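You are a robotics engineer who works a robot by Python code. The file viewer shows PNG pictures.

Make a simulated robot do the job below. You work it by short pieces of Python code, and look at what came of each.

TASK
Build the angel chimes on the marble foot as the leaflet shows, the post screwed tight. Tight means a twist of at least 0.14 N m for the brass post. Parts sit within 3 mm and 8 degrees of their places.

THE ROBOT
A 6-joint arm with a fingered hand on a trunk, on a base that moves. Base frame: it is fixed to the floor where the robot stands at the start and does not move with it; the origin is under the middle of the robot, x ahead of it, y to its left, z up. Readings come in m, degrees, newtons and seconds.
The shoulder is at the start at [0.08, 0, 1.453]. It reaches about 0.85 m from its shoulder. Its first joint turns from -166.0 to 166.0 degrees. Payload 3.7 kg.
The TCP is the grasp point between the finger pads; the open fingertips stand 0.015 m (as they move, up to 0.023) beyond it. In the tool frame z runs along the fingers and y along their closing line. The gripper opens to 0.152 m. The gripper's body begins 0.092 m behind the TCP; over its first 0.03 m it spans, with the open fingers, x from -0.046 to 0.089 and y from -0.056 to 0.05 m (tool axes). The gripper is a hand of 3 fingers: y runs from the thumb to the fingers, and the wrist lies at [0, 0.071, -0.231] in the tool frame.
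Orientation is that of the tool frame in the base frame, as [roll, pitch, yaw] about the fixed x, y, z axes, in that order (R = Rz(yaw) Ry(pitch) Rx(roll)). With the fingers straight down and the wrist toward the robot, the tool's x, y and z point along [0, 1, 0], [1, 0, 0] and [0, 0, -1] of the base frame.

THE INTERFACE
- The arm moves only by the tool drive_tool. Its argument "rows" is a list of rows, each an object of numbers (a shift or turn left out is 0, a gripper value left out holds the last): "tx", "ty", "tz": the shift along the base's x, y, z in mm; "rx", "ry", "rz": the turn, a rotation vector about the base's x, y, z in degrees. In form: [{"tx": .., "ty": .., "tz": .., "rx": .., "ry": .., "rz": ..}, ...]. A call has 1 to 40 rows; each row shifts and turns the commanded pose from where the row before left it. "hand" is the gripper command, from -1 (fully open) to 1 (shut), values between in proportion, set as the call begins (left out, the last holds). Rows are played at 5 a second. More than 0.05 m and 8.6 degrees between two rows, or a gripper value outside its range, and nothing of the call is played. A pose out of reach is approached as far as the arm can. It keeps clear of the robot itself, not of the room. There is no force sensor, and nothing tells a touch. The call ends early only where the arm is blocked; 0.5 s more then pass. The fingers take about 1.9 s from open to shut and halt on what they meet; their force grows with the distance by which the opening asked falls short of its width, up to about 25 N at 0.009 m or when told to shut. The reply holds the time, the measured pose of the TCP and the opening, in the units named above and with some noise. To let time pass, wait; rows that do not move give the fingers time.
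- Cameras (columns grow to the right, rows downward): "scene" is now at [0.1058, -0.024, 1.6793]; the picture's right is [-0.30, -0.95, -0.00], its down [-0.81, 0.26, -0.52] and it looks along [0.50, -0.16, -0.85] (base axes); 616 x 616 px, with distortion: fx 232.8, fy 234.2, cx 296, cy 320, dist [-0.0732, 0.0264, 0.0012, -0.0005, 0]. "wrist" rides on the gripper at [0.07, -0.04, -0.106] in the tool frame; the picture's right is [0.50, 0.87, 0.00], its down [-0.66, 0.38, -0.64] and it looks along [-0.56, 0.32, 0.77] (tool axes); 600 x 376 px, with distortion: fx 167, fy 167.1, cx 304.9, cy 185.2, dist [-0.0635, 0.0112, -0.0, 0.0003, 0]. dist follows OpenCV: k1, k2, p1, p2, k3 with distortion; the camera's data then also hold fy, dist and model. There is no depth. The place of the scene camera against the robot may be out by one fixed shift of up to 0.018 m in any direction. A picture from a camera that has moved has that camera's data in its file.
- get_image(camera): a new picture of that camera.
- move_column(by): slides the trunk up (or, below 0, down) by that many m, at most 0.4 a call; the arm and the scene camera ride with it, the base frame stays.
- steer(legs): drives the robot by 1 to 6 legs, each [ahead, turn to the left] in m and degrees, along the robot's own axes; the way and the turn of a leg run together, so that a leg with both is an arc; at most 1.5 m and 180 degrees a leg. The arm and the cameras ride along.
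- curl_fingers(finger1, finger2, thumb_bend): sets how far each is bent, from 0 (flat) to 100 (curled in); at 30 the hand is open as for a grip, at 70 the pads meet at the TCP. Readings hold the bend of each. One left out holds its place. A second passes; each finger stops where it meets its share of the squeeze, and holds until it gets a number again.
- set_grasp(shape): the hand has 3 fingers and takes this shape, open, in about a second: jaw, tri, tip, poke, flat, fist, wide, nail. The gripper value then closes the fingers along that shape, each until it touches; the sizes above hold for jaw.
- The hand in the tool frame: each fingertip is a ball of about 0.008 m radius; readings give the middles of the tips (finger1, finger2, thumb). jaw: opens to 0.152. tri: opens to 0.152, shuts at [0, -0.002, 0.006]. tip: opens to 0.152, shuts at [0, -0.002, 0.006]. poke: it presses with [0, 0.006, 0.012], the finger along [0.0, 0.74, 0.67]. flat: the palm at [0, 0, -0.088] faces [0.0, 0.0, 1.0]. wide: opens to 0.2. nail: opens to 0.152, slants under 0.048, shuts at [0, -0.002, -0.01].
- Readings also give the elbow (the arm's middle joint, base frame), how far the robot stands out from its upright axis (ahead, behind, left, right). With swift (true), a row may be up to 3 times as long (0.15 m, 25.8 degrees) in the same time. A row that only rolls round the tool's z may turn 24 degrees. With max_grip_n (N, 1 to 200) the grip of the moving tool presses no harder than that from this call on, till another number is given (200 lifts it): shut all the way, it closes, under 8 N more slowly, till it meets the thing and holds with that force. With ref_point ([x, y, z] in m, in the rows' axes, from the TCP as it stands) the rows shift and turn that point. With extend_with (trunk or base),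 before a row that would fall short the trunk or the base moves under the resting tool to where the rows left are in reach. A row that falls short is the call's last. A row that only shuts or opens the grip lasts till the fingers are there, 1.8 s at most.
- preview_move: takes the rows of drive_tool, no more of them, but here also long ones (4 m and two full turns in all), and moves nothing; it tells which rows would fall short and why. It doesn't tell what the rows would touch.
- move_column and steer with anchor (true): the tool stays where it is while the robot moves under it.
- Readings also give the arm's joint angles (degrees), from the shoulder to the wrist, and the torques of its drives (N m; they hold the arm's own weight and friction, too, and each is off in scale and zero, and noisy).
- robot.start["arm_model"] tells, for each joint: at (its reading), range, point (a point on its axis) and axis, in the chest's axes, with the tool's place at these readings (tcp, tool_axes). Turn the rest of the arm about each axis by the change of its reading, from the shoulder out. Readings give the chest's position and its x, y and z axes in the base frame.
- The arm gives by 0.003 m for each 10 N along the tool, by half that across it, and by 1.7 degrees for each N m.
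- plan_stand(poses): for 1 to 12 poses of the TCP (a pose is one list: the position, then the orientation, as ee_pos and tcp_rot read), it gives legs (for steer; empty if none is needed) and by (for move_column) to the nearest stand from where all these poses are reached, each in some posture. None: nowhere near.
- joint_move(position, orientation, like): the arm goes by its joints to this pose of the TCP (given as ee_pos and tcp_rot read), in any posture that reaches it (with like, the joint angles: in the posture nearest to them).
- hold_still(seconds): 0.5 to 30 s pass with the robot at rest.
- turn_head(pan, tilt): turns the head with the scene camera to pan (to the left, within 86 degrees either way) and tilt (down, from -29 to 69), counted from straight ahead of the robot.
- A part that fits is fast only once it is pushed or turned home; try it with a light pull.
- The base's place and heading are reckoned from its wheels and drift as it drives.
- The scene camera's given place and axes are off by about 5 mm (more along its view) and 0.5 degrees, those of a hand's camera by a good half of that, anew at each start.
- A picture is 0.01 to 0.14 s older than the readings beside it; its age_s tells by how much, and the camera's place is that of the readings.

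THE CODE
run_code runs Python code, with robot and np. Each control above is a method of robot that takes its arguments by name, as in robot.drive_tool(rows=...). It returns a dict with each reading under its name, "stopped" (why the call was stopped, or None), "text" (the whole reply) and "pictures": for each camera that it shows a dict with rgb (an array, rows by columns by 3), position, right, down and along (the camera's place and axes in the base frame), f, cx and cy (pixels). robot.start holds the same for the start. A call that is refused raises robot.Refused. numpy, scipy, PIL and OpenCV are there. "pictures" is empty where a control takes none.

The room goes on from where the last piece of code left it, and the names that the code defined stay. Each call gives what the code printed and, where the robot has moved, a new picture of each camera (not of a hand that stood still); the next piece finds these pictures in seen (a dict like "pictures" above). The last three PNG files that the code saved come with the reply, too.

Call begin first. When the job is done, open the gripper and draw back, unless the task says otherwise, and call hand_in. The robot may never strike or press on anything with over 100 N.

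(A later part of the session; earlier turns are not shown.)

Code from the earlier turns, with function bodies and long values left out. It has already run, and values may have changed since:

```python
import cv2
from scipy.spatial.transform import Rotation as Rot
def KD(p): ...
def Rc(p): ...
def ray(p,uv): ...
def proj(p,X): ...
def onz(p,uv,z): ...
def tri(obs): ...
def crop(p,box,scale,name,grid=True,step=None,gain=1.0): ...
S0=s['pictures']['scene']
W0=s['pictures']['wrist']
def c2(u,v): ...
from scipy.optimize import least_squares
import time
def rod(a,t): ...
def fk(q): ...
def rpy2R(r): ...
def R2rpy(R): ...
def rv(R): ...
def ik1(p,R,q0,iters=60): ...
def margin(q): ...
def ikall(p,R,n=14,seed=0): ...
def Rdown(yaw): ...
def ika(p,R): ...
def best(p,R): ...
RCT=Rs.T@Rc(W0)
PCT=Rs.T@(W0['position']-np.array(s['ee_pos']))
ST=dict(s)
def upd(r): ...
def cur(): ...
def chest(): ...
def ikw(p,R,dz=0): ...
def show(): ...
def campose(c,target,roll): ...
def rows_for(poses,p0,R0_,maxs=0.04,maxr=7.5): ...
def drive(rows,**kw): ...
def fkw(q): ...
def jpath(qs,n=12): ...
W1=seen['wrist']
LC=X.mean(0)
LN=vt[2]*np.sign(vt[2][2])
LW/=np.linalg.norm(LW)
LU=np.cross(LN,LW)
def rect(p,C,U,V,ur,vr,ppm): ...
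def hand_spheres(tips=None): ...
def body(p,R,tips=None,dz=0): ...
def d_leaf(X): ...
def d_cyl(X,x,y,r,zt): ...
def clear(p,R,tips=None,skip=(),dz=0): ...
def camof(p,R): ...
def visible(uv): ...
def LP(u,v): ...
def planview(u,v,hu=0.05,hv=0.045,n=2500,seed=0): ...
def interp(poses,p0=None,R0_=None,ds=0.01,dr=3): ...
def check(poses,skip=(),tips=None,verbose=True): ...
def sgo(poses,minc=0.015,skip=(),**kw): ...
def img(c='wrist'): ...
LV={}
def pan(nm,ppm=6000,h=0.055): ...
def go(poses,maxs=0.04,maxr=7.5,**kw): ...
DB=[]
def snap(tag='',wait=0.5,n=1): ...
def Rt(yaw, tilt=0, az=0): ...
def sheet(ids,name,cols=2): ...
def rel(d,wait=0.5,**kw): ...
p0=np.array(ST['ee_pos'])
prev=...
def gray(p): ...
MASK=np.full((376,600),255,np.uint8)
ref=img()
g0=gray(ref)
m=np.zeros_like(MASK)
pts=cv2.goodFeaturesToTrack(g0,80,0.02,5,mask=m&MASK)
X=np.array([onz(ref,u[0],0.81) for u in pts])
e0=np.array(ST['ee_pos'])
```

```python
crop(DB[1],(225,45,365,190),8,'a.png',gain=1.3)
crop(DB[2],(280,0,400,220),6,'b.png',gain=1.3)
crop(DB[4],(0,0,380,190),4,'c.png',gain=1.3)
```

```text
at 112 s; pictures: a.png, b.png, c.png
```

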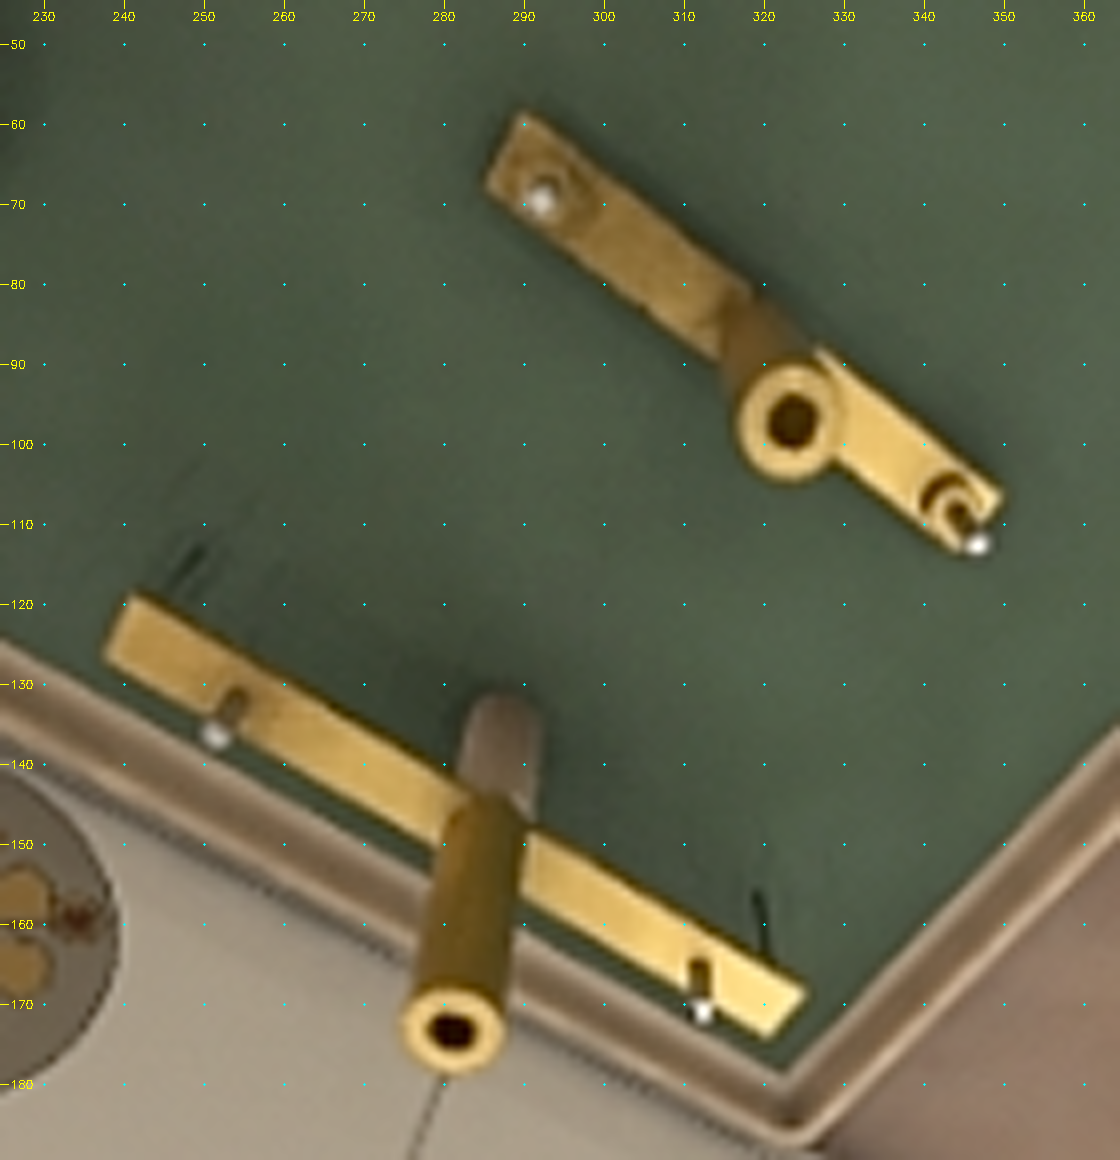

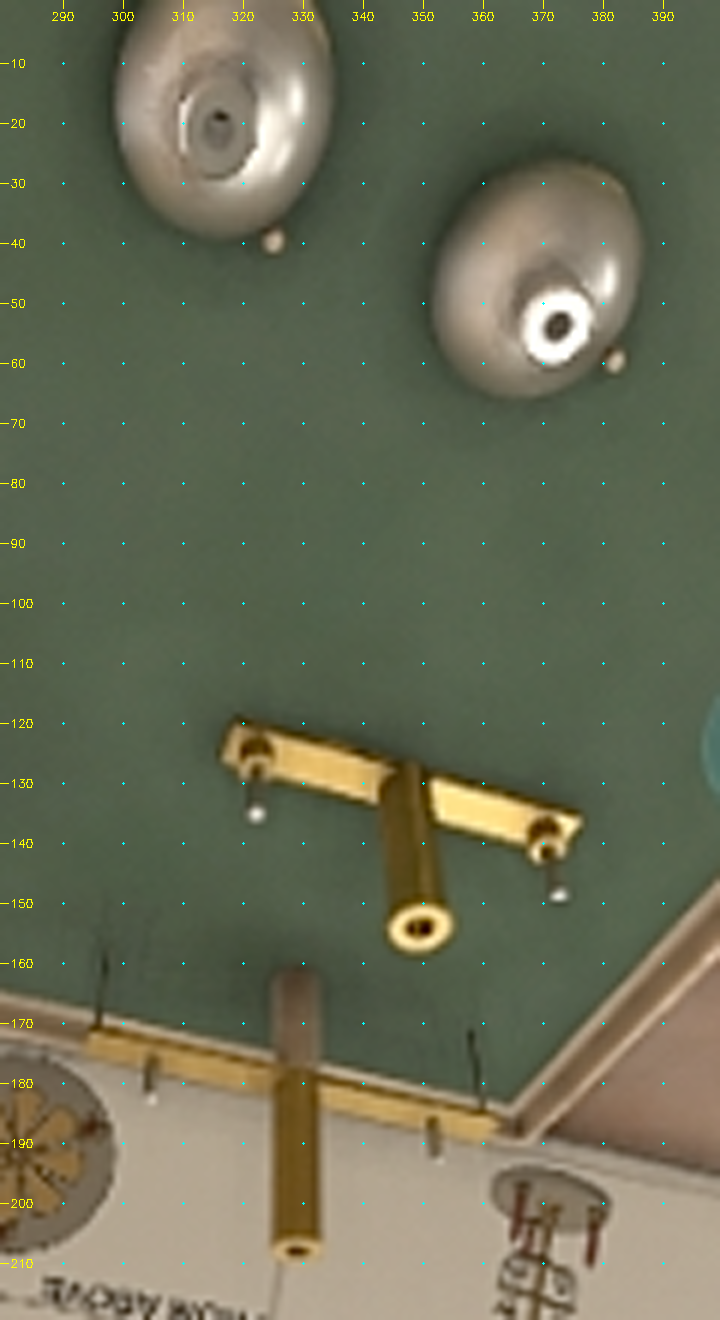

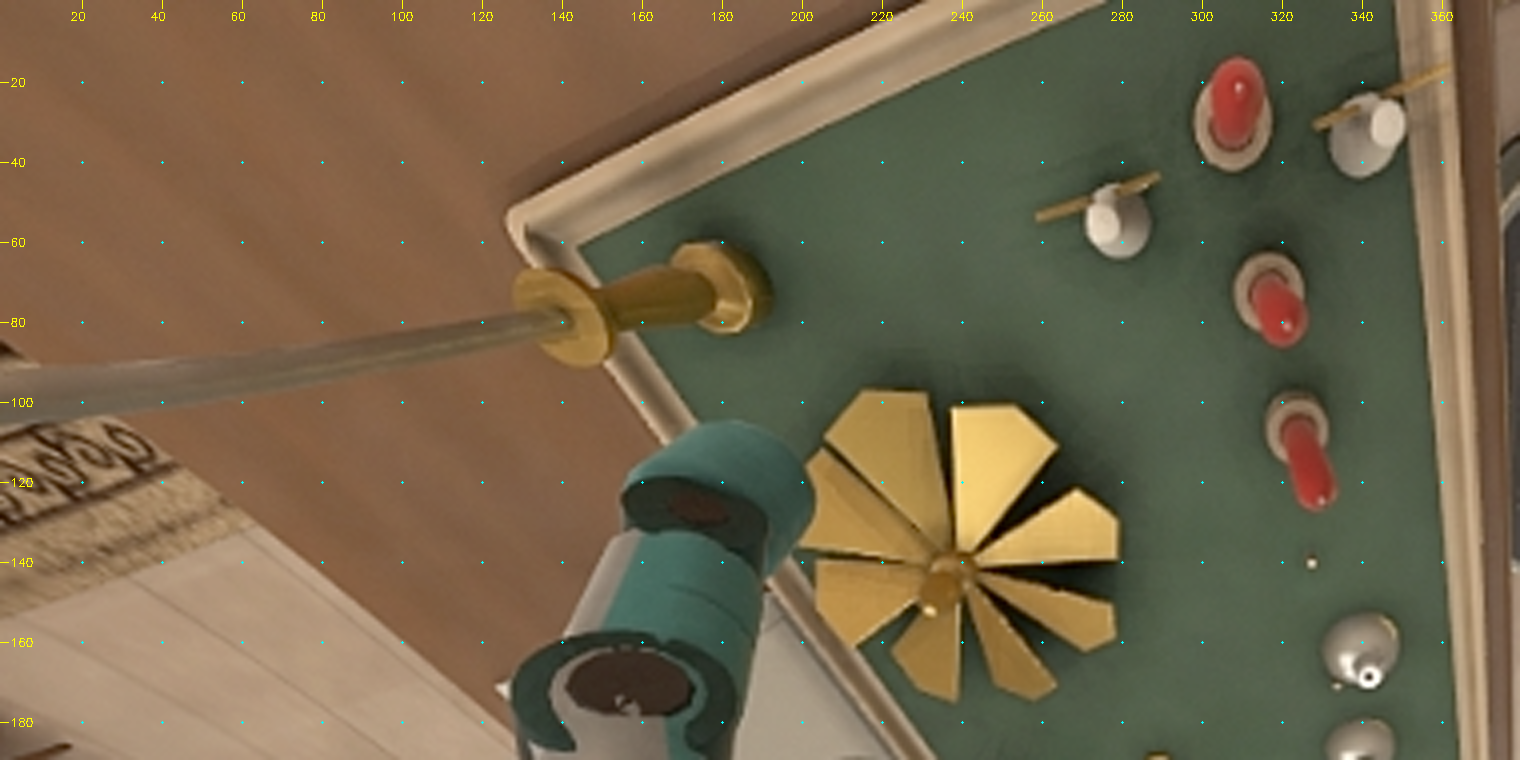

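```python
D=DB
def T(name,*obs):
    X,e=tri([(DB[i],uv) for i,uv in obs]);print(name,X,[x.tolist() for x in e]);return X
T('bellarm top',(1,(323.5,97.3)),(2,(349.5,154.2)))
T('bellarm pinR',(1,(292.2,69.5)),(2,(322.2,135)))
T('bellarm pinL',(1,(346.7,112.4)),(2,(372.6,148.5)))
T('bellarm corner',(1,(350,106.5)),(2,(376.5,136.3)))
T('bellarm corner',(1,(290,58.3)),(2,(319,119.8)))
T('carrier top',(1,(281.2,173.3)),(2,(329,207.8)))
T('carrier pinR',(1,(251.5,136.5)),(2,(304.7,182.5)))
T('carrier pinL',(1,(312.3,171)),(2,(352,192.3)))
T('carrier corner',(1,(325.3,168.6)),(2,(363,185.8)))
T('carrier corner',(1,(241,118.5)),(2,(294,171)))
T('carrier wire',(1,(319,156)),(2,(358,171)))
T('bell2 top',(2,(316.2,20.3)),(4,(341.6,168.6)))
T('peg',(2,(325.2,39.6)),(4,(333.8,171)))
crop(DB[3],(190,0,420,240),5,'a.png',gain=1.3)
crop(DB[2],(0,0,290,270),4,'b.png',gain=1.3)
```

```text
bellarm top [0.5351 0.041  0.8428] [[0.1, 0.0], [-0.1, -0.0]]
bellarm pinR [0.5391 0.0009 0.8168] [[0.1, 0.0], [-0.0, 0.0]]
bellarm pinL [0.5312 0.0811 0.8163] [[0.1, 0.0], [-0.1, -0.0]]
bellarm corner [0.5245 0.0881 0.791 ] [[0.1, 0.0], [-0.1, -0.0]]
bellarm corner [ 0.5342 -0.0077  0.7905] [[0.4, 0.1], [-0.3, 0.0]]
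carrier top [0.6154 0.0492 0.8858] [[-0.1, -0.0], [0.1, 0.0]]
carrier pinR [0.62   0.0049 0.8462] [[0.3, 0.0], [-0.2, 0.0]]
carrier pinL [0.6124 0.0937 0.8441] [[-0.2, -0.1], [0.2, 0.0]]
carrier corner [0.6047 0.1137 0.8281] [[-0.1, -0.0], [0.1, 0.0]]
carrier corner [ 0.6167 -0.0166  0.8306] [[-0.4, -0.1], [0.2, -0.0]]
carrier wire [0.6099 0.1102 0.7888] [[0.3, 0.1], [-0.2, -0.0]]
bell2 top [ 0.4303 -0.0533  0.8129] [[-0.0, 3.8], [1.3, -0.8]]
peg [ 0.4434 -0.0386  0.7965] [[-0.1, 2.8], [1.1, -0.7]]
at 112 s; pictures: a.png, b.png
```

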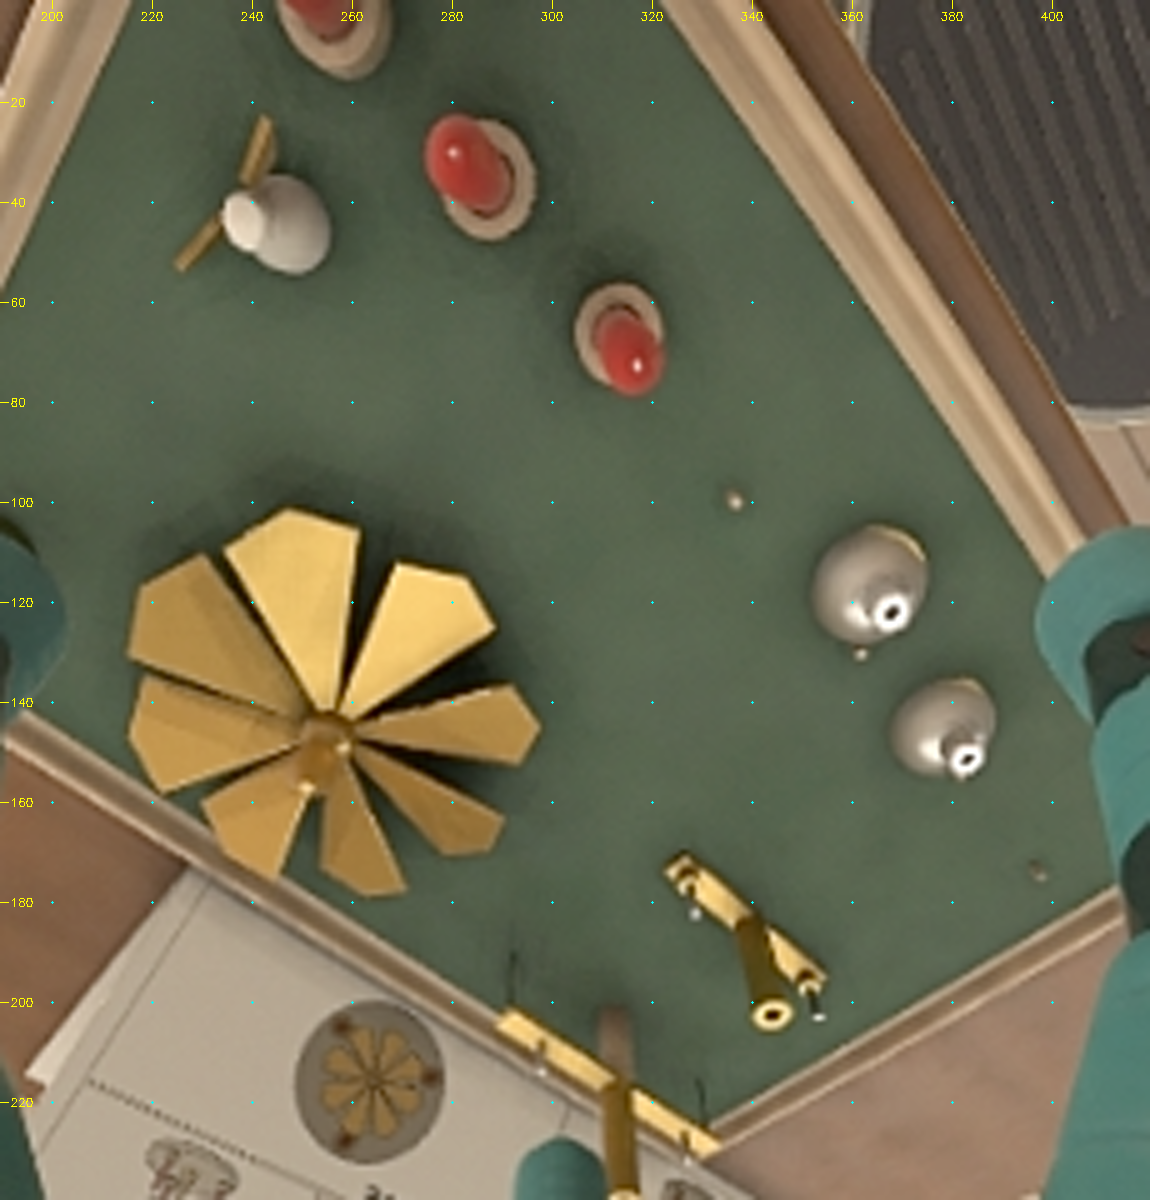

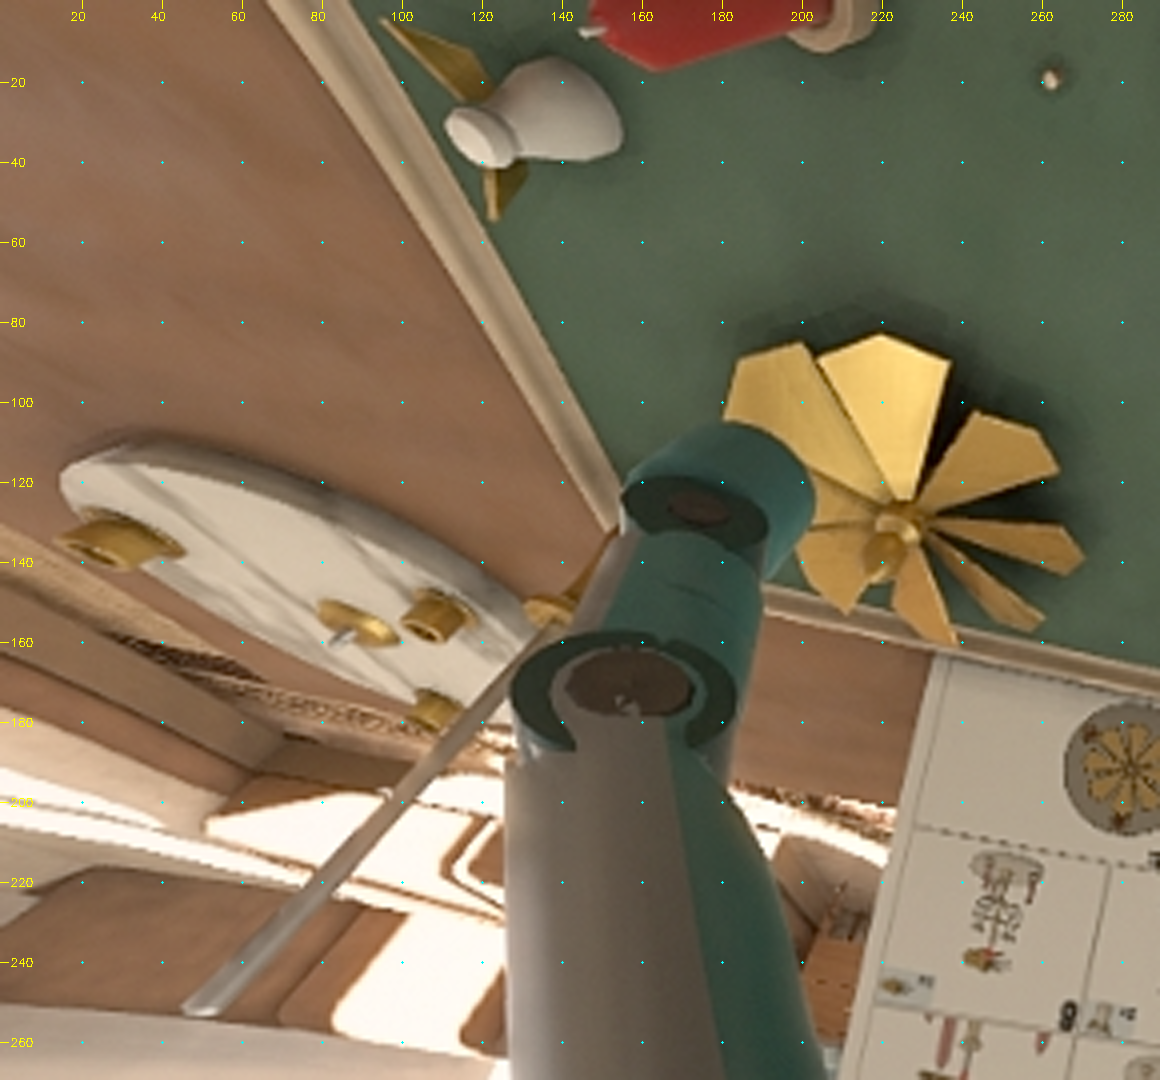

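```python
T('bell2 top',(3,(368,122)),(4,(341.6,168.6)),(2,(316.2,20.3)))
T('bell1 top',(3,(382.8,151.5)),(2,(372.4,53.8)))
T('c1 wick',(3,(317,72.5)),(4,(329,123)),(2,(145,8)))
T('c2 wick',(3,(280,30)),(4,(321.5,81.5)))
T('angel2 top',(3,(238.3,44)),(4,(275.3,55.3)),(2,(116,34)))
T('fan top',(3,(251,157)),(4,(232,152)),(2,(218,144)))
T('fan tip',(3,(297.5,145)),(2,(270.5,139)),(4,(278.5,158.5)))
print('needle',tri([(S0,c2(841,272)),(DB[2],(50,252))]))
print('stud',tri([(S0,c2(979,232)),(DB[2],(83,160))]))
print('cupA',tri([(S0,c2(933,272)),(DB[2],(106,157))]))
print('cupB',tri([(S0,c2(1058,238)),(DB[2],(27,138))]))
print('cupC',tri([(S0,c2(948,173)),(DB[2],(106,181))]))
print('collar',tri([(S0,c2(838,377)),(DB[4],(140,79))]))
print('post base',onz(DB[4],(178,71),0.805))
print('c3',onz(DB[4],(309,21),0.875),'a1',onz(DB[4],(346.5,31),0.83))
```

```text
bell2 top [ 0.4306 -0.0535  0.8118] [[0.7, 0.4], [1.0, -1.2], [-0.4, 3.8]]
bell1 top [0.4333 0.0102 0.8064] [[0.3, -0.6], [-0.1, 1.2]]
c1 wick [ 0.451  -0.1611  0.876 ] [[-0.5, -0.3], [1.6, -0.5], [2.5, 4.1]]
c2 wick [ 0.456 -0.204  0.884] [[-0.4, 1.1], [0.8, -0.5]]
angel2 top [ 0.499  -0.2324  0.8303] [[0.8, -0.2], [1.4, -1.8], [2.3, 4.0]]
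fan top [ 0.59   -0.1354  0.8471] [[0.4, 0.4], [0.6, -1.3], [0.1, 1.2]]
fan tip [ 0.5448 -0.0851  0.8217] [[-0.0, 9.2], [-8.9, -19.1], [-3.4, 6.7]]
needle (array([ 0.6309, -0.2381,  1.0051]), [array([0.4, 0.2]), array([2.1, 0.8])])
stud (array([ 0.7776, -0.4384,  0.8272]), [array([0.2, 0.1]), array([0.5, 0.4])])
cupA (array([ 0.7451, -0.3783,  0.8251]), [array([0.3, 0.2]), array([0.7, 0.7])])
cupB (array([ 0.7525, -0.512 ,  0.8218]), [array([0.1, 0.1]), array([0.3, 0.3])])
cupC (array([ 0.8592, -0.4394,  0.8273]), [array([0.3, 0.2]), array([0.6, 0.5])])
collar (array([ 0.625 , -0.2387,  0.8807]), [array([ 0.2, -0.4]), array([2.7, 1. ])])
post base [ 0.6357 -0.2413  0.805 ]
c3 [ 0.461  -0.2484  0.875 ] a1 [ 0.422  -0.2387  0.83  ]
at 112 s; pictures: none, as the robot has not moved
```

```python
OB=dict(post=(0.633,-0.24,0.013,1.008),fan=(0.59,-0.135,0.065,0.85),carr=(0.615,0.049,0.01,0.887),carrb=(0.615,0.049,0.068,0.847),barm=(0.535,0.041,0.05,0.843),
 c1=(0.451,-0.161,0.008,0.885),c2=(0.456,-0.205,0.008,0.885),c3=(0.461,-0.249,0.008,0.885),a1=(0.422,-0.239,0.02,0.835),a2=(0.499,-0.232,0.02,0.835),b1=(0.433,0.010,0.018,0.812),b2=(0.431,-0.054,0.018,0.812),foot=(0.781,-0.441,0.1,0.83))
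views=[((0.44,-0.17,0.93),Rt(-115)),((0.42,-0.14,0.93),Rt(-170,10,-20)),((0.46,-0.17,0.94),Rt(150,25,-20)),((0.50,-0.12,0.93),Rt(110,35,-15)),((0.52,-0.05,0.92),Rt(70,35,-10)),((0.50,-0.03,0.92),Rt(30,22,0)),((0.48,-0.05,0.92),Rt(-10,0,0)),((0.48,-0.03,0.92),Rt(-45,0,0)),((0.50,0.03,0.92),Rt(-65,0,0)),((0.50,-0.10,0.93),Rt(-80,0,0))]
for p,R in views:
    q,m=ikw(np.array(p),R);print(q.round(),round(m),clear(np.array(p),R)[:2])
n0=len(DB)
for p,R in views:
    try:
        sgo([(np.array(p),R)]);snap('sv')
    except RuntimeError as e: print(e)
sheet(list(range(n0,len(DB))),'a.png')
```

```text
[ 25.   6.   0. 102.   0. -67. 180.] -8 (np.float64(0.056160209442693405), 'c2')
[  11.    0.    0.  106.  -39.  -82. -111.] 33 (np.float64(0.04153732436988731), 'c2')
[ 13.   6.   0. 100. -41. -94. -71.] 21 (np.float64(0.04483453463105934), 'c3')
[   9.   10.    0.   95.  -22. -105.  -28.] 10 (np.float64(0.00020332214985780382), 'c1')
[   8.   12.    0.   91.    7. -107.   12.] 8 (np.float64(0.046555382897628186), 'barm')
[  14.   14.    0.   88.   34. -108.   48.] 7 (np.float64(0.04358029342968961), 'c1')
[  17.   19.    0.   81.   41. -102.   91.] 13 (np.float64(0.055100000000000045), 'fan')
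[ 13.  11.   0.  93.  33. -81. 124.] 34 (np.float64(0.058683067080708244), 'carrb')
[ -0.  10.   0.  94.  17. -67. 154.] 18 (np.float64(0.03260578177461577), 'carr')
[ 18.  12.   0.  93.  19. -70. 151.] 21 (np.float64(0.03480832292781569), 'c1')
clear 0.056 c2 margin -7.8 jump 355.8 q_end [ 25.   6.   0. 102.   0. -67. 180.]
path not safe
clear 0.041 c2 margin 18.6 jump 3.6 q_end [  11.    0.    0.  106.  -39.  -82. -111.]
5 sv ee [ 0.4219 -0.1409  0.931 ] err mm [ 1.9 -0.9  1. ] deg [ 0.14 -0.02  0.34] chest [-0.001  -0.0005  1.4521]
clear 0.043 c2 margin 21.3 jump 2.7 q_end [ 13.   6.   0. 100. -41. -94. -71.]
6 sv ee [ 0.4607 -0.1713  0.9409] err mm [ 0.7 -1.3  0.9] deg [ 0.23  0.09 -0.12] chest [-0.0008 -0.0006  1.4521]
clear 0.000 c1 margin 10.2 jump 3.3 q_end [   9.   10.    0.   95.  -22. -105.  -28.]
path not safe
clear 0.015 c1 margin 2.7 jump 3.2 q_end [   8.   12.    0.   91.    7. -107.   12.]
7 sv ee [ 0.5224 -0.0519  0.9218] err mm [ 2.4 -1.9  1.8] deg [-0.18 -0.16 -0.  ] chest [-0.0009 -0.0004  1.4521]
clear 0.041 barm margin 5.3 jump 2.5 q_end [  14.   14.    0.   88.   34. -108.   48.]
8 sv ee [ 0.5023 -0.0326  0.9222] err mm [ 2.3 -2.6  2.2] deg [-0.27  0.11  0.13] chest [-0.0009 -0.0006  1.4521]
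clear 0.042 c1 margin 6.8 jump 3.0 q_end [  17.   19.    0.   81.   41. -102.   91.]
9 sv ee [ 0.4834 -0.051   0.923 ] err mm [ 3.4 -1.   3. ] deg [-0.12 -0.08  0.1 ] chest [-0.0007 -0.0007  1.4521]
clear 0.057 fan margin 14.4 jump 2.9 q_end [ 13.  11.   0.  93.  33. -81. 124.]
10 sv ee [ 0.4817 -0.0308  0.9218] err mm [ 1.7 -0.8  1.8] deg [-0.21  0.21  0.1 ] chest [-0.0011 -0.0004  1.4521]
clear 0.033 carr margin 18.3 jump 4.7 q_end [ -0.  10.   0.  94.  17. -67. 154.]
11 sv ee [0.5026 0.0305 0.9239] err mm [2.6 0.5 3.9] deg [ 0.22 -0.01 -0.  ] chest [-0.0008 -0.0005  1.4521]
clear 0.032 carr margin 18.3 jump 1.3 q_end [ 18.  12.   0.  93.  19. -70. 151.]
12 sv ee [ 0.5017 -0.1009  0.9317] err mm [ 1.7 -0.9  1.7] deg [-0.03  0.2   0.1 ] chest [-0.0008 -0.0008  1.4521]
at 129 s; pictures: scene, wrist, a.png
```

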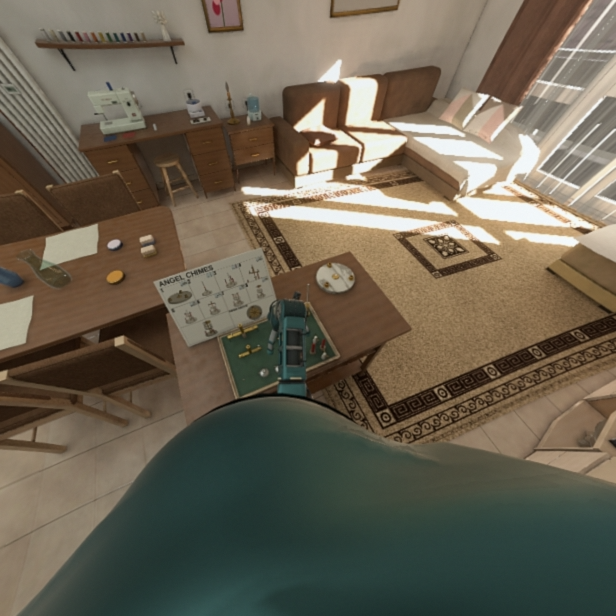

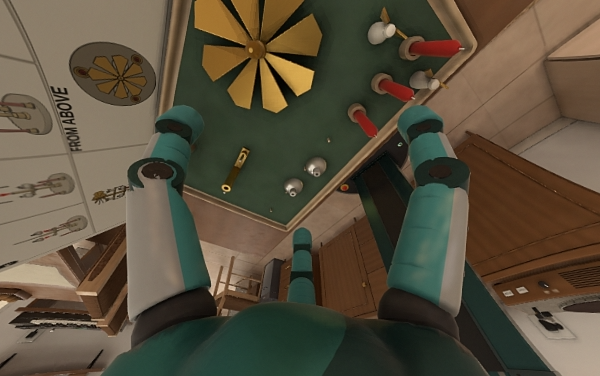

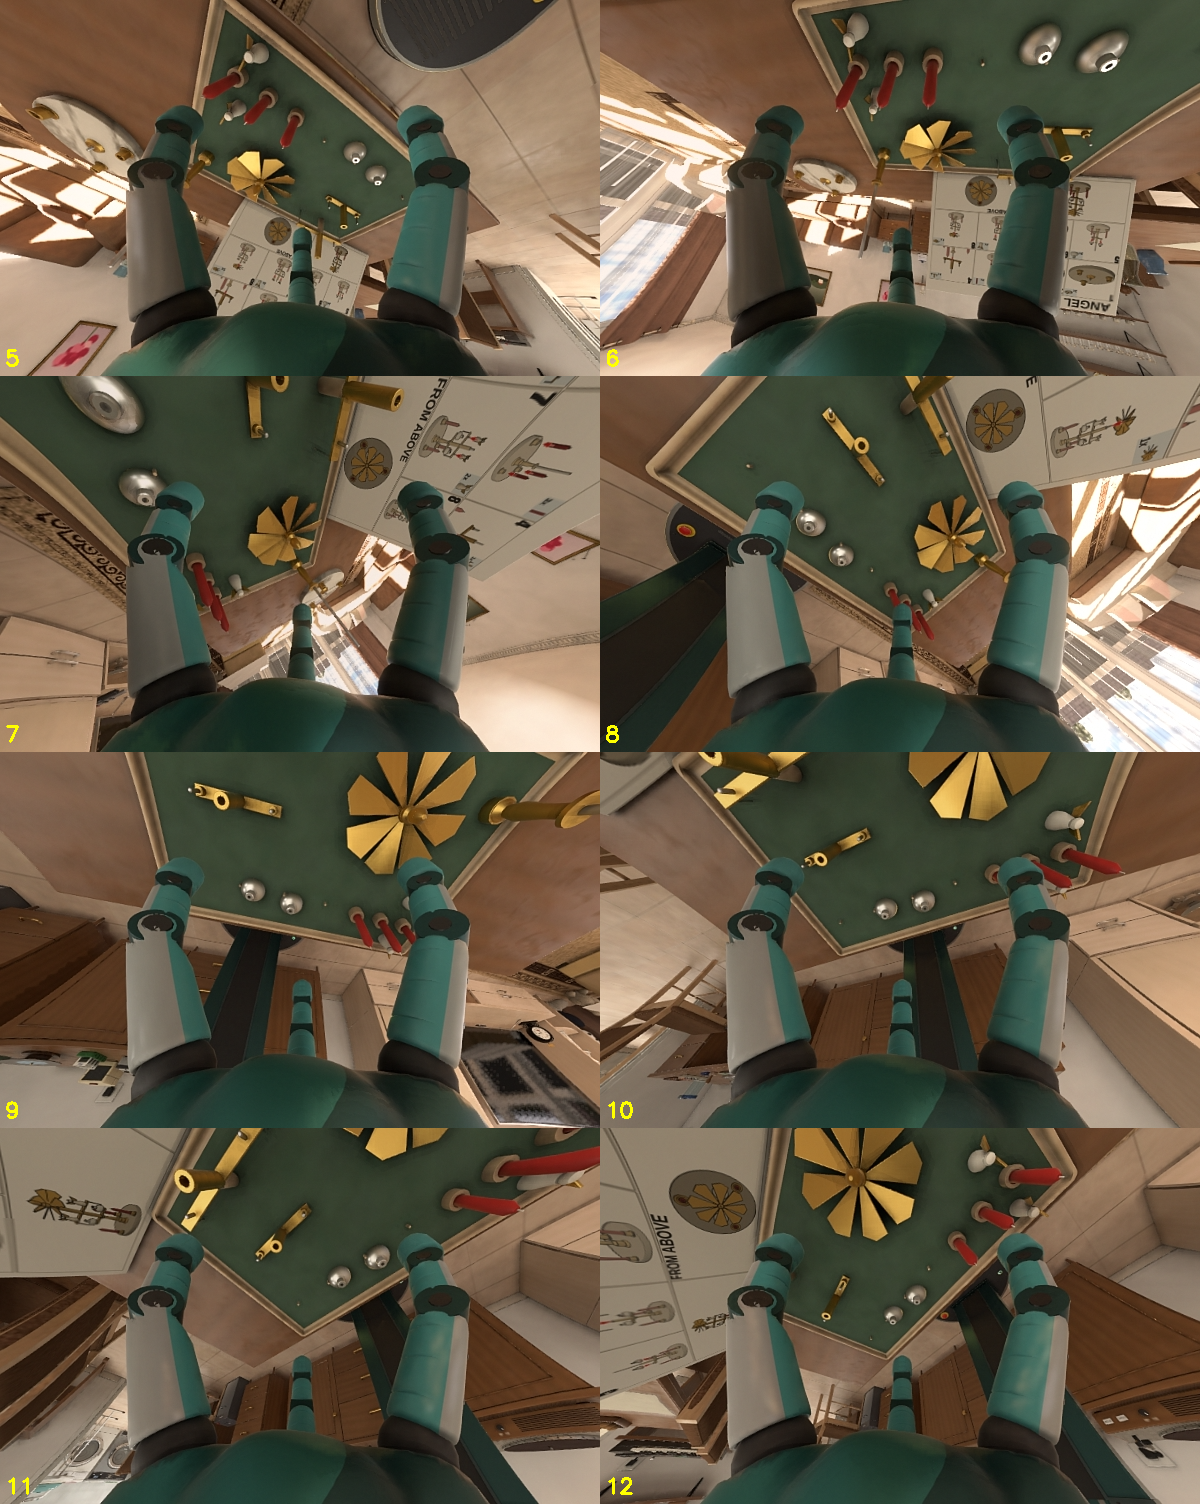

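```python
def fproj(c,C,X,K=(167.,167.1,304.9,185.2,-0.0635,0.0112)):
    Y=(np.asarray(X)-c)@C
    x=Y[...,0]/Y[...,2];y=Y[...,1]/Y[...,2];r2=x*x+y*y;k=1+K[4]*r2+K[5]*r2*r2
    xd=x*k+0.0003*(r2+2*x*x);yd=y*k+2*0.0003*x*y
    return np.stack([K[0]*xd+K[2],K[1]*yd+K[3]],-1),Y[...,2]
KK=np.array((167.,167.1,304.9,185.2,-0.0635,0.0112))
def basis(n):
    n=np.array(n,float)/np.linalg.norm(n);a=np.cross([0,1.,0],n) if abs(n[1])<.9 else np.cross([1.,0,0],n);a/=np.linalg.norm(a);return a,np.cross(n,a)
def patch(g,c,C,X,U,V,h,res):
    a=np.arange(-h,h+1)*res;uu,vv=np.meshgrid(a,a);P=X+uu[...,None]*U+vv[...,None]*V
    uv,z=fproj(c,C,P,KK);uv=uv.astype(np.float32)
    return cv2.remap(g,uv[...,0],uv[...,1],cv2.INTER_CUBIC),uv,z
def okuv(uv,z,mask=None):
    mask=MASK if mask is None else mask
    if z.min()<0.02 or uv.min()<2 or uv[...,0].max()>597 or uv[...,1].max()>373: return False
    return mask[uv[...,1].astype(int),uv[...,0].astype(int)].min()>0
def ncc(big,t):
    r=cv2.matchTemplate(big,t,cv2.TM_CCOEFF_NORMED);_,mx,_,(x,y)=cv2.minMaxLoc(r)
    if not(0<x<r.shape[1]-1 and 0<y<r.shape[0]-1): return 0,0,0
    dx=.5*(r[y,x-1]-r[y,x+1])/(r[y,x-1]-2*r[y,x]+r[y,x+1]-1e-9);dy=.5*(r[y-1,x]-r[y+1,x])/(r[y-1,x]-2*r[y,x]+r[y+1,x]-1e-9)
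    return mx,x+dx-(r.shape[1]-1)/2,y+dy-(r.shape[0]-1)/2
for p in DB:
    p['g']=gray(p).astype(np.float32);p['c']=np.array(p['position']);p['C']=Rc(p)
# leaflet landmarks
lr=rect(W1,LC,LW,LU,(-0.16,0.26),(-0.19,0.09),1000);f=cv2.goodFeaturesToTrack(cv2.cvtColor(lr,cv2.COLOR_RGB2GRAY),70,0.03,14,blockSize=9)[:,0]
LM=[dict(X=LP(-0.16+u/1000,0.09-v/1000),n=LN,h=0.013) for u,v in f]
for X,h in [((0.5351,0.041,0.8428),.005),((0.6154,0.0492,0.8858),.005),((0.4306,-0.0535,0.809),.004),((0.4333,0.0102,0.809),.004),((0.5391,0.0009,0.8168),.003),((0.5312,0.0811,0.8163),.003),((0.5245,0.0881,0.791),.004),((0.5342,-0.0077,0.7905),.004),((0.6047,0.1137,0.8281),.004),((0.6167,-0.0166,0.8306),.004),((0.4434,-0.0386,0.7945),.004)]:
    LM.append(dict(X=np.array(X),n=np.array([0,0,1.]),h=h))
for uv in [(336.6,99.6),(397.2,173.5)]: LM.append(dict(X=onz(DB[3],uv,0.7945),n=np.array([0,0,1.]),h=.004))
def match(LM,views,srch=0.006,thr=0.8):
    obs=[]
    for j,l in enumerate(LM):
        U,V=basis(l['n']);res=l['h']/12;cand=[]
        for i in views:
            p=DB[i];t,uv,z=patch(p['g'],p['c'],p['C'],l['X'],U,V,12,res)
            if not okuv(uv,z,p.get('mask')): continue
            J=np.array([uv[12,-1]-uv[12,0],uv[-1,12]-uv[0,12]]);sv=np.linalg.svd(J)[1]
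            if sv[1]>3.0 and sv[0]/sv[1]<2.6 and (p['c']-l['X'])@l['n']>0: cand.append((sv[1],i,t,uv[12,12]))
        if len(cand)<3: continue
        cand.sort(key=lambda a:-a[0]);ref=cand[min(1,len(cand)//2)]
        o=[(ref[1],j,ref[3].astype(float))]
        for sv,i,_,_ in cand:
            if i==ref[1]: continue
            p=DB[i];big,_,_=patch(p['g'],p['c'],p['C'],l['X'],U,V,12+int(srch/res)+1,res)
            sc,dx,dy=ncc(big,ref[2])
            if sc>thr: o.append((i,j,fproj(p['c'],p['C'],l['X']+dx*res*U+dy*res*V,KK)[0]))
        if len(o)>=3: obs+=o
    return obs
from scipy.sparse import lil_matrix
def expm(w): return Rot.from_rotvec(w).as_matrix()
HE=[PCT.copy(),RCT.copy()]
def ba(LM,obs,views,freeK=False):
    global KK
    js=sorted({o[1] for o in obs});jm={j:k for k,j in enumerate(js)};vm={i:k for k,i in enumerate(views)};nv=len(views)
    oi=np.array([vm[o[0]] for o in obs]);oj=np.array([jm[o[1]] for o in obs]);ouv=np.array([o[2] for o in obs])
    E=np.array([DB[i]['ee'] for i in views]);RR=np.array([DB[i]['R'] for i in views]);K0=np.array((167.,167.1,304.9,185.2,-0.0635,0.0112))
    def un(x):
        he=x[:6];K=K0+x[6:12]*[1,1,1,1,.01,.01];v=x[12:12+6*nv].reshape(nv,6);X=x[12+6*nv:].reshape(-1,3)
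        Rv=expm(v[:,3:])@RR;c=E+v[:,:3]+Rv@(PCT+he[:3]);C=Rv@(RCT@expm(he[3:]));return he,K,v,X,c,C
    def f(x):
        he,K,v,X,c,C=un(x);Y=np.einsum('ni,nij->nj',X[oj]-c[oi],C[oi]);uv,_=fproj(np.zeros(3),np.eye(3),Y,K)
        return np.r_[((uv-ouv)/0.25).ravel(),(v[:,:3]/0.0008).ravel(),(v[:,3:]/np.radians(0.08)).ravel(),he[:3]/0.005,he[3:]/0.02,x[6:12]/(2 if freeK else 1e-3)]
    x0=np.r_[np.zeros(12+6*nv),np.array([LM[j]['X'] for j in js]).ravel()]
    r=least_squares(f,x0,loss='soft_l1',x_scale='jac',max_nfev=40)
    he,K,v,X,c,C=un(r.x);e=r.fun[:2*len(obs)]*0.25
    cov=np.linalg.inv(r.jac.T@r.jac);sd=np.sqrt(np.diag(cov))
    print('n',len(obs),'med px',np.median(np.abs(e)).round(3),'rms',e.std().round(2),'he mm',(he[:3]*1000).round(2),(sd[:3]*1000).round(2),'deg',np.degrees(he[3:]).round(2),np.degrees(sd[3:6]).round(2),'K',K)
    for k,i in enumerate(views): DB[i]['c']=c[k];DB[i]['C']=C[k];DB[i]['dv']=v[k]
    for j in js: LM[j]['X']=X[jm[j]]
    HE[0]=PCT+he[:3];HE[1]=RCT@expm(he[3:]);KK=K
    return v,e
views=list(range(len(DB)))
t0=time.time()
for it,(sr,fk_) in enumerate([(0.007,False),(0.004,False),(0.003,True)]):
    obs=match(LM,views,sr);v,e=ba(LM,obs,views,fk_)
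print(np.bincount([o[0] for o in obs]));print(np.c_[v[:,:3]*1000,np.degrees(v[:,3:])].round(2));print(time.time()-t0)
for l in LM[-13:]: print(l['X'])
```

```text
n 102 med px 0.047 rms 0.74 he mm [-0.92  4.41  7.7 ] [0.58 0.5  1.54] deg [-0.17  0.42  0.08] [0.1  0.14 0.13] K [167.     167.1    304.9    185.2     -0.0635   0.0112]
n 141 med px 0.049 rms 0.22 he mm [-0.99  4.79  6.86] [0.47 0.48 1.5 ] deg [-0.11  0.39  0.07] [0.06 0.12 0.12] K [167.     167.1    304.9    185.2     -0.0635   0.0112]
n 141 med px 0.035 rms 0.19 he mm [-1.17  4.41  6.56] [0.63 0.54 1.78] deg [-0.16  0.28  0.15] [0.17 0.13 0.12] K [167.4026 167.1746 304.3911 185.5012  -0.0624   0.0108]
[17 18 14 13 10 12 14  7  8  6  5  7 10]
[[-0.33  0.28  0.1   0.01 -0.   -0.01]
 [ 0.85 -0.49  0.77 -0.01 -0.05  0.02]
 [ 0.58  0.17  0.23  0.04  0.02 -0.08]
 [-0.47 -0.5   0.13 -0.   -0.01  0.06]
 [ 0.01  0.46  0.01 -0.06  0.02  0.  ]
 [-0.3  -0.07  0.03 -0.   -0.   -0.02]
 [ 0.18  0.    0.06 -0.01 -0.02  0.05]
 [ 0.01  0.27 -1.55  0.01 -0.01 -0.03]
 [ 0.38  0.51 -0.42  0.02  0.01  0.03]
 [-1.3  -0.38  0.02 -0.    0.02 -0.02]
 [ 0.38 -0.31  0.46  0.01 -0.03  0.02]
 [ 0.26 -0.22 -0.26  0.    0.03 -0.  ]
 [-0.64  0.26 -0.21 -0.02  0.02 -0.01]]
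9.664095163345337
[0.5389 0.0377 0.8391]
[0.6145 0.0511 0.8817]
[ 0.4304 -0.054   0.8102]
[0.4336 0.0106 0.8102]
[0.5391 0.0009 0.8168]
[0.531  0.0824 0.8143]
[0.5257 0.0799 0.7896]
[ 0.5342 -0.0048  0.7884]
[0.6052 0.1139 0.8275]
[ 0.6174 -0.0169  0.8292]
[ 0.446  -0.0333  0.7923]
[ 0.4517 -0.1037  0.7924]
[0.4311 0.0856 0.7945]
at 129 s; pictures: none, as the robot has not moved
```

```python
off=np.array([p['R'].T@(p['position']-p['ee']) for p in DB]);print(off.mean(0),off.std(0))
ro=np.array([rv(RCT.T@p['R'].T@Rc(p)) for p in DB]);print(np.degrees(ro.mean(0)),np.degrees(ro.std(0)))
PCG=off.mean(0);RCG=RCT@expm(ro.mean(0))
def adddb(p,tag):
    p=dict(p);p['R']=Rc(p)@RCG.T;p['ee']=p['position']-p['R']@PCG;p['tag']=tag;p['id']=len(DB);p['g']=gray(p).astype(np.float32)
    p['c']=p['ee']+p['R']@HE[0];p['C']=p['R']@HE[1];DB.append(p);return p
for k in ('p5','p6','p7','p8','p4','p2','fin'): adddb(LV[k],k)
adddb(W1,'w1')
def hole(p,X,r=0.0045,dark=True):
    U,V=basis([0,0,1]);res=r/15
    t,uv,z=patch(p['g'],p['c'],p['C'],X,U,V,15,res)
    if not okuv(uv,z,p.get('mask')): return None
    d=(p['c']-X);
    if d[2]/np.linalg.norm(d)<0.55: return None
    yy,xx=np.mgrid[-15:16,-15:16];cx=cy=0
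    for it in range(6):
        m=np.hypot(xx-cx,yy-cy)<12;tt=t if dark else -t
        w=np.clip(np.percentile(tt[m],55)-tt,0,None)*m;w=w**2
        cx=(w*xx).sum()/w.sum();cy=(w*yy).sum()/w.sum()
    return fproj(p['c'],p['C'],X+cx*res*U+cy*res*V,KK)[0]
nL=len(LM)-13
LM2=LM[:nL]+[dict(X=np.array(x)) for x in [(0.535,0.0415,0.8415),(0.6152,0.0495,0.8845),(0.4304,-0.054,0.8102),(0.4336,0.0106,0.8102),(0.446,-0.0333,0.7923),(0.4517,-0.1037,0.7924)]]
views=list(range(len(DB)))
for it in range(3):
    obs=match(LM2[:nL],views,0.005 if it==0 else 0.003)
    for j,(r_,dk) in zip(range(nL,nL+6),[(0.006,1),(0.006,1),(0.0045,1),(0.0045,1),(0.004,0),(0.004,0)]):
        for i in views:
            uv=hole(DB[i],LM2[j]['X'],r_,dk)
            if uv is not None: obs.append((i,j,uv))
    v,e=ba(LM2,obs,views,it==2)
print(np.bincount([o[0] for o in obs]));print(np.c_[v[:,:3]*1000,np.degrees(v[:,3:])].round(2))
for l in LM2[-6:]: print(l['X'])
e2=e.reshape(-1,2)
print([(o[0],o[1]-nL,ee.round(1).tolist()) for o,ee in zip(obs,e2) if o[1]>=nL]);print(HE)
```

```text
[ 0.0697 -0.0397 -0.1074] [0.001  0.0007 0.0006]
[-0.0065  0.041  -0.0187] [0.0688 0.0734 0.0759]
n 196 med px 0.039 rms 0.54 he mm [-1.23  4.97  5.62] [0.34 0.33 0.63] deg [-0.11  0.41  0.04] [0.06 0.06 0.06] K [167.     167.1    304.9    185.2     -0.0635   0.0112]
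n 218 med px 0.037 rms 0.14 he mm [-1.38  5.01  5.5 ] [0.32 0.32 0.62] deg [-0.06  0.42  0.06] [0.05 0.05 0.05] K [167.     167.1    304.9    185.2     -0.0635   0.0112]
n 219 med px 0.032 rms 0.15 he mm [-1.78  4.76  5.37] [0.46 0.37 0.82] deg [-0.03  0.35  0.06] [0.1  0.06 0.05] K [167.0769 166.932  304.3554 185.2558  -0.0634   0.0112]
[14 13 21 10 13 12 17  5  6  5  5  7 11  8  9  9  9  3  3 14 25]
[[-1.08  0.24  0.53  0.01  0.03 -0.  ]
 [ 0.02 -0.45  1.09 -0.01 -0.04 -0.01]
 [ 0.41  0.02  0.3   0.07  0.   -0.06]
 [-0.67 -0.5   0.21 -0.   -0.02  0.06]
 [-0.03  0.57  0.05 -0.04  0.   -0.  ]
 [-0.15 -0.15  0.22 -0.01 -0.01 -0.01]
 [ 0.37  0.01  0.42 -0.02 -0.05  0.04]
 [ 0.37  0.37 -1.16  0.    0.01  0.  ]
 [ 0.58  1.16 -0.52  0.   -0.01  0.01]
 [-1.43 -0.18  0.02 -0.    0.01  0.  ]
 [ 0.25 -0.19  0.52 -0.   -0.01  0.02]
 [-0.03 -0.19 -0.25 -0.01  0.02  0.02]
 [-0.47  0.38 -0.32 -0.02  0.01  0.02]
 [ 0.06 -0.29  0.09 -0.01  0.   -0.01]
 [-0.31 -0.53  0.25  0.03  0.   -0.01]
 [ 0.56 -0.36  0.07  0.02  0.   -0.01]
 [-0.14 -0.39 -0.39  0.05  0.01 -0.02]
 [-0.34 -0.13 -0.03 -0.    0.01  0.  ]
 [ 0.67 -0.15 -0.09 -0.   -0.02  0.  ]
 [-0.16  1.51 -1.19  0.02  0.02 -0.  ]
 [ 0.81  0.46 -0.33 -0.04 -0.01  0.02]]
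[0.5344 0.0432 0.8405]
[0.6139 0.0513 0.8835]
[ 0.4291 -0.0516  0.8116]
[0.4318 0.0095 0.8119]
[ 0.4416 -0.0368  0.7937]
[ 0.4485 -0.1014  0.7944]
[(0, 0, [0.0, 0.1]), (1, 0, [-0.0, 0.0]), (2, 0, [-0.1, -0.0]), (3, 0, [0.1, 0.0]), (8, 0, [-0.0, 0.0]), (9, 0, [-0.0, 0.0]), (10, 0, [-0.1, 0.0]), (11, 0, [0.1, -0.1]), (12, 0, [0.1, -0.1]), (20, 0, [-0.0, 0.1]), (0, 1, [0.0, -0.0]), (1, 1, [0.0, -0.0]), (7, 1, [0.0, 0.1]), (11, 1, [-0.1, -0.0]), (20, 1, [0.1, -0.1]), (2, 2, [-0.1, 1.1]), (3, 2, [0.0, -0.1]), (4, 2, [0.2, 0.1]), (5, 2, [0.2, -0.1]), (6, 2, [-0.1, -0.1]), (8, 2, [-0.0, -0.1]), (9, 2, [-0.0, 0.1]), (10, 2, [0.2, 0.1]), (11, 2, [-0.0, 0.0]), (12, 2, [-0.1, -0.0]), (0, 3, [0.0, -0.1]), (2, 3, [0.0, 0.1]), (3, 3, [-0.0, 0.0]), (4, 3, [-0.1, 0.1]), (5, 3, [0.0, -0.1]), (6, 3, [-0.1, -0.1]), (7, 3, [0.0, -0.0]), (9, 3, [-0.0, -0.0]), (10, 3, [-0.1, 0.0]), (11, 3, [0.1, 0.1]), (12, 3, [-0.1, 0.1]), (2, 4, [0.1, -0.6]), (3, 4, [-0.0, -0.4]), (4, 4, [0.1, -0.3]), (5, 4, [-0.1, 1.2]), (6, 4, [0.5, 2.3]), (8, 4, [0.1, -0.1]), (9, 4, [0.1, -0.0]), (10, 4, [0.1, -0.2]), (11, 4, [-0.1, -0.1]), (12, 4, [0.2, 0.0]), (2, 5, [0.1, -0.1]), (3, 5, [-0.0, 0.1]), (4, 5, [-0.1, 0.1]), (5, 5, [-0.0, -0.1]), (6, 5, [-0.1, 0.0]), (8, 5, [0.0, 0.1]), (9, 5, [-0.1, 0.0]), (10, 5, [-0.0, -0.0]), (12, 5, [-0.0, -0.0])]
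[array([ 0.0695, -0.0375, -0.1026]), array([[ 0.5021, -0.6631, -0.5551],
       [ 0.8648,  0.3819,  0.326 ],
       [-0.0042, -0.6438,  0.7652]])]
at 129 s; pictures: none, as the robot has not moved
```

```python
obs_cal=obs;v,e=ba(LM2,obs,views,False);print(HE)
crop(W0,(280,0,520,240),4.5,'a.png',gain=1.8)
crop(seen['scene'],(290,240,440,440),6,'b.png',gain=1.5)
crop(DB[4],(340,0,600,280),4,'c.png',gain=1.8)
```

```text
n 219 med px 0.035 rms 0.15 he mm [-1.35  5.    5.41] [0.32 0.32 0.62] deg [-0.06  0.42  0.06] [0.05 0.05 0.05] K [167.     167.1    304.9    185.2     -0.0635   0.0112]
[array([ 0.0699, -0.0373, -0.1026]), array([[ 0.5028, -0.6628, -0.5548],
       [ 0.8644,  0.3817,  0.3272],
       [-0.0051, -0.6441,  0.7649]])]
at 129 s; pictures: a.png, b.png, c.png
```

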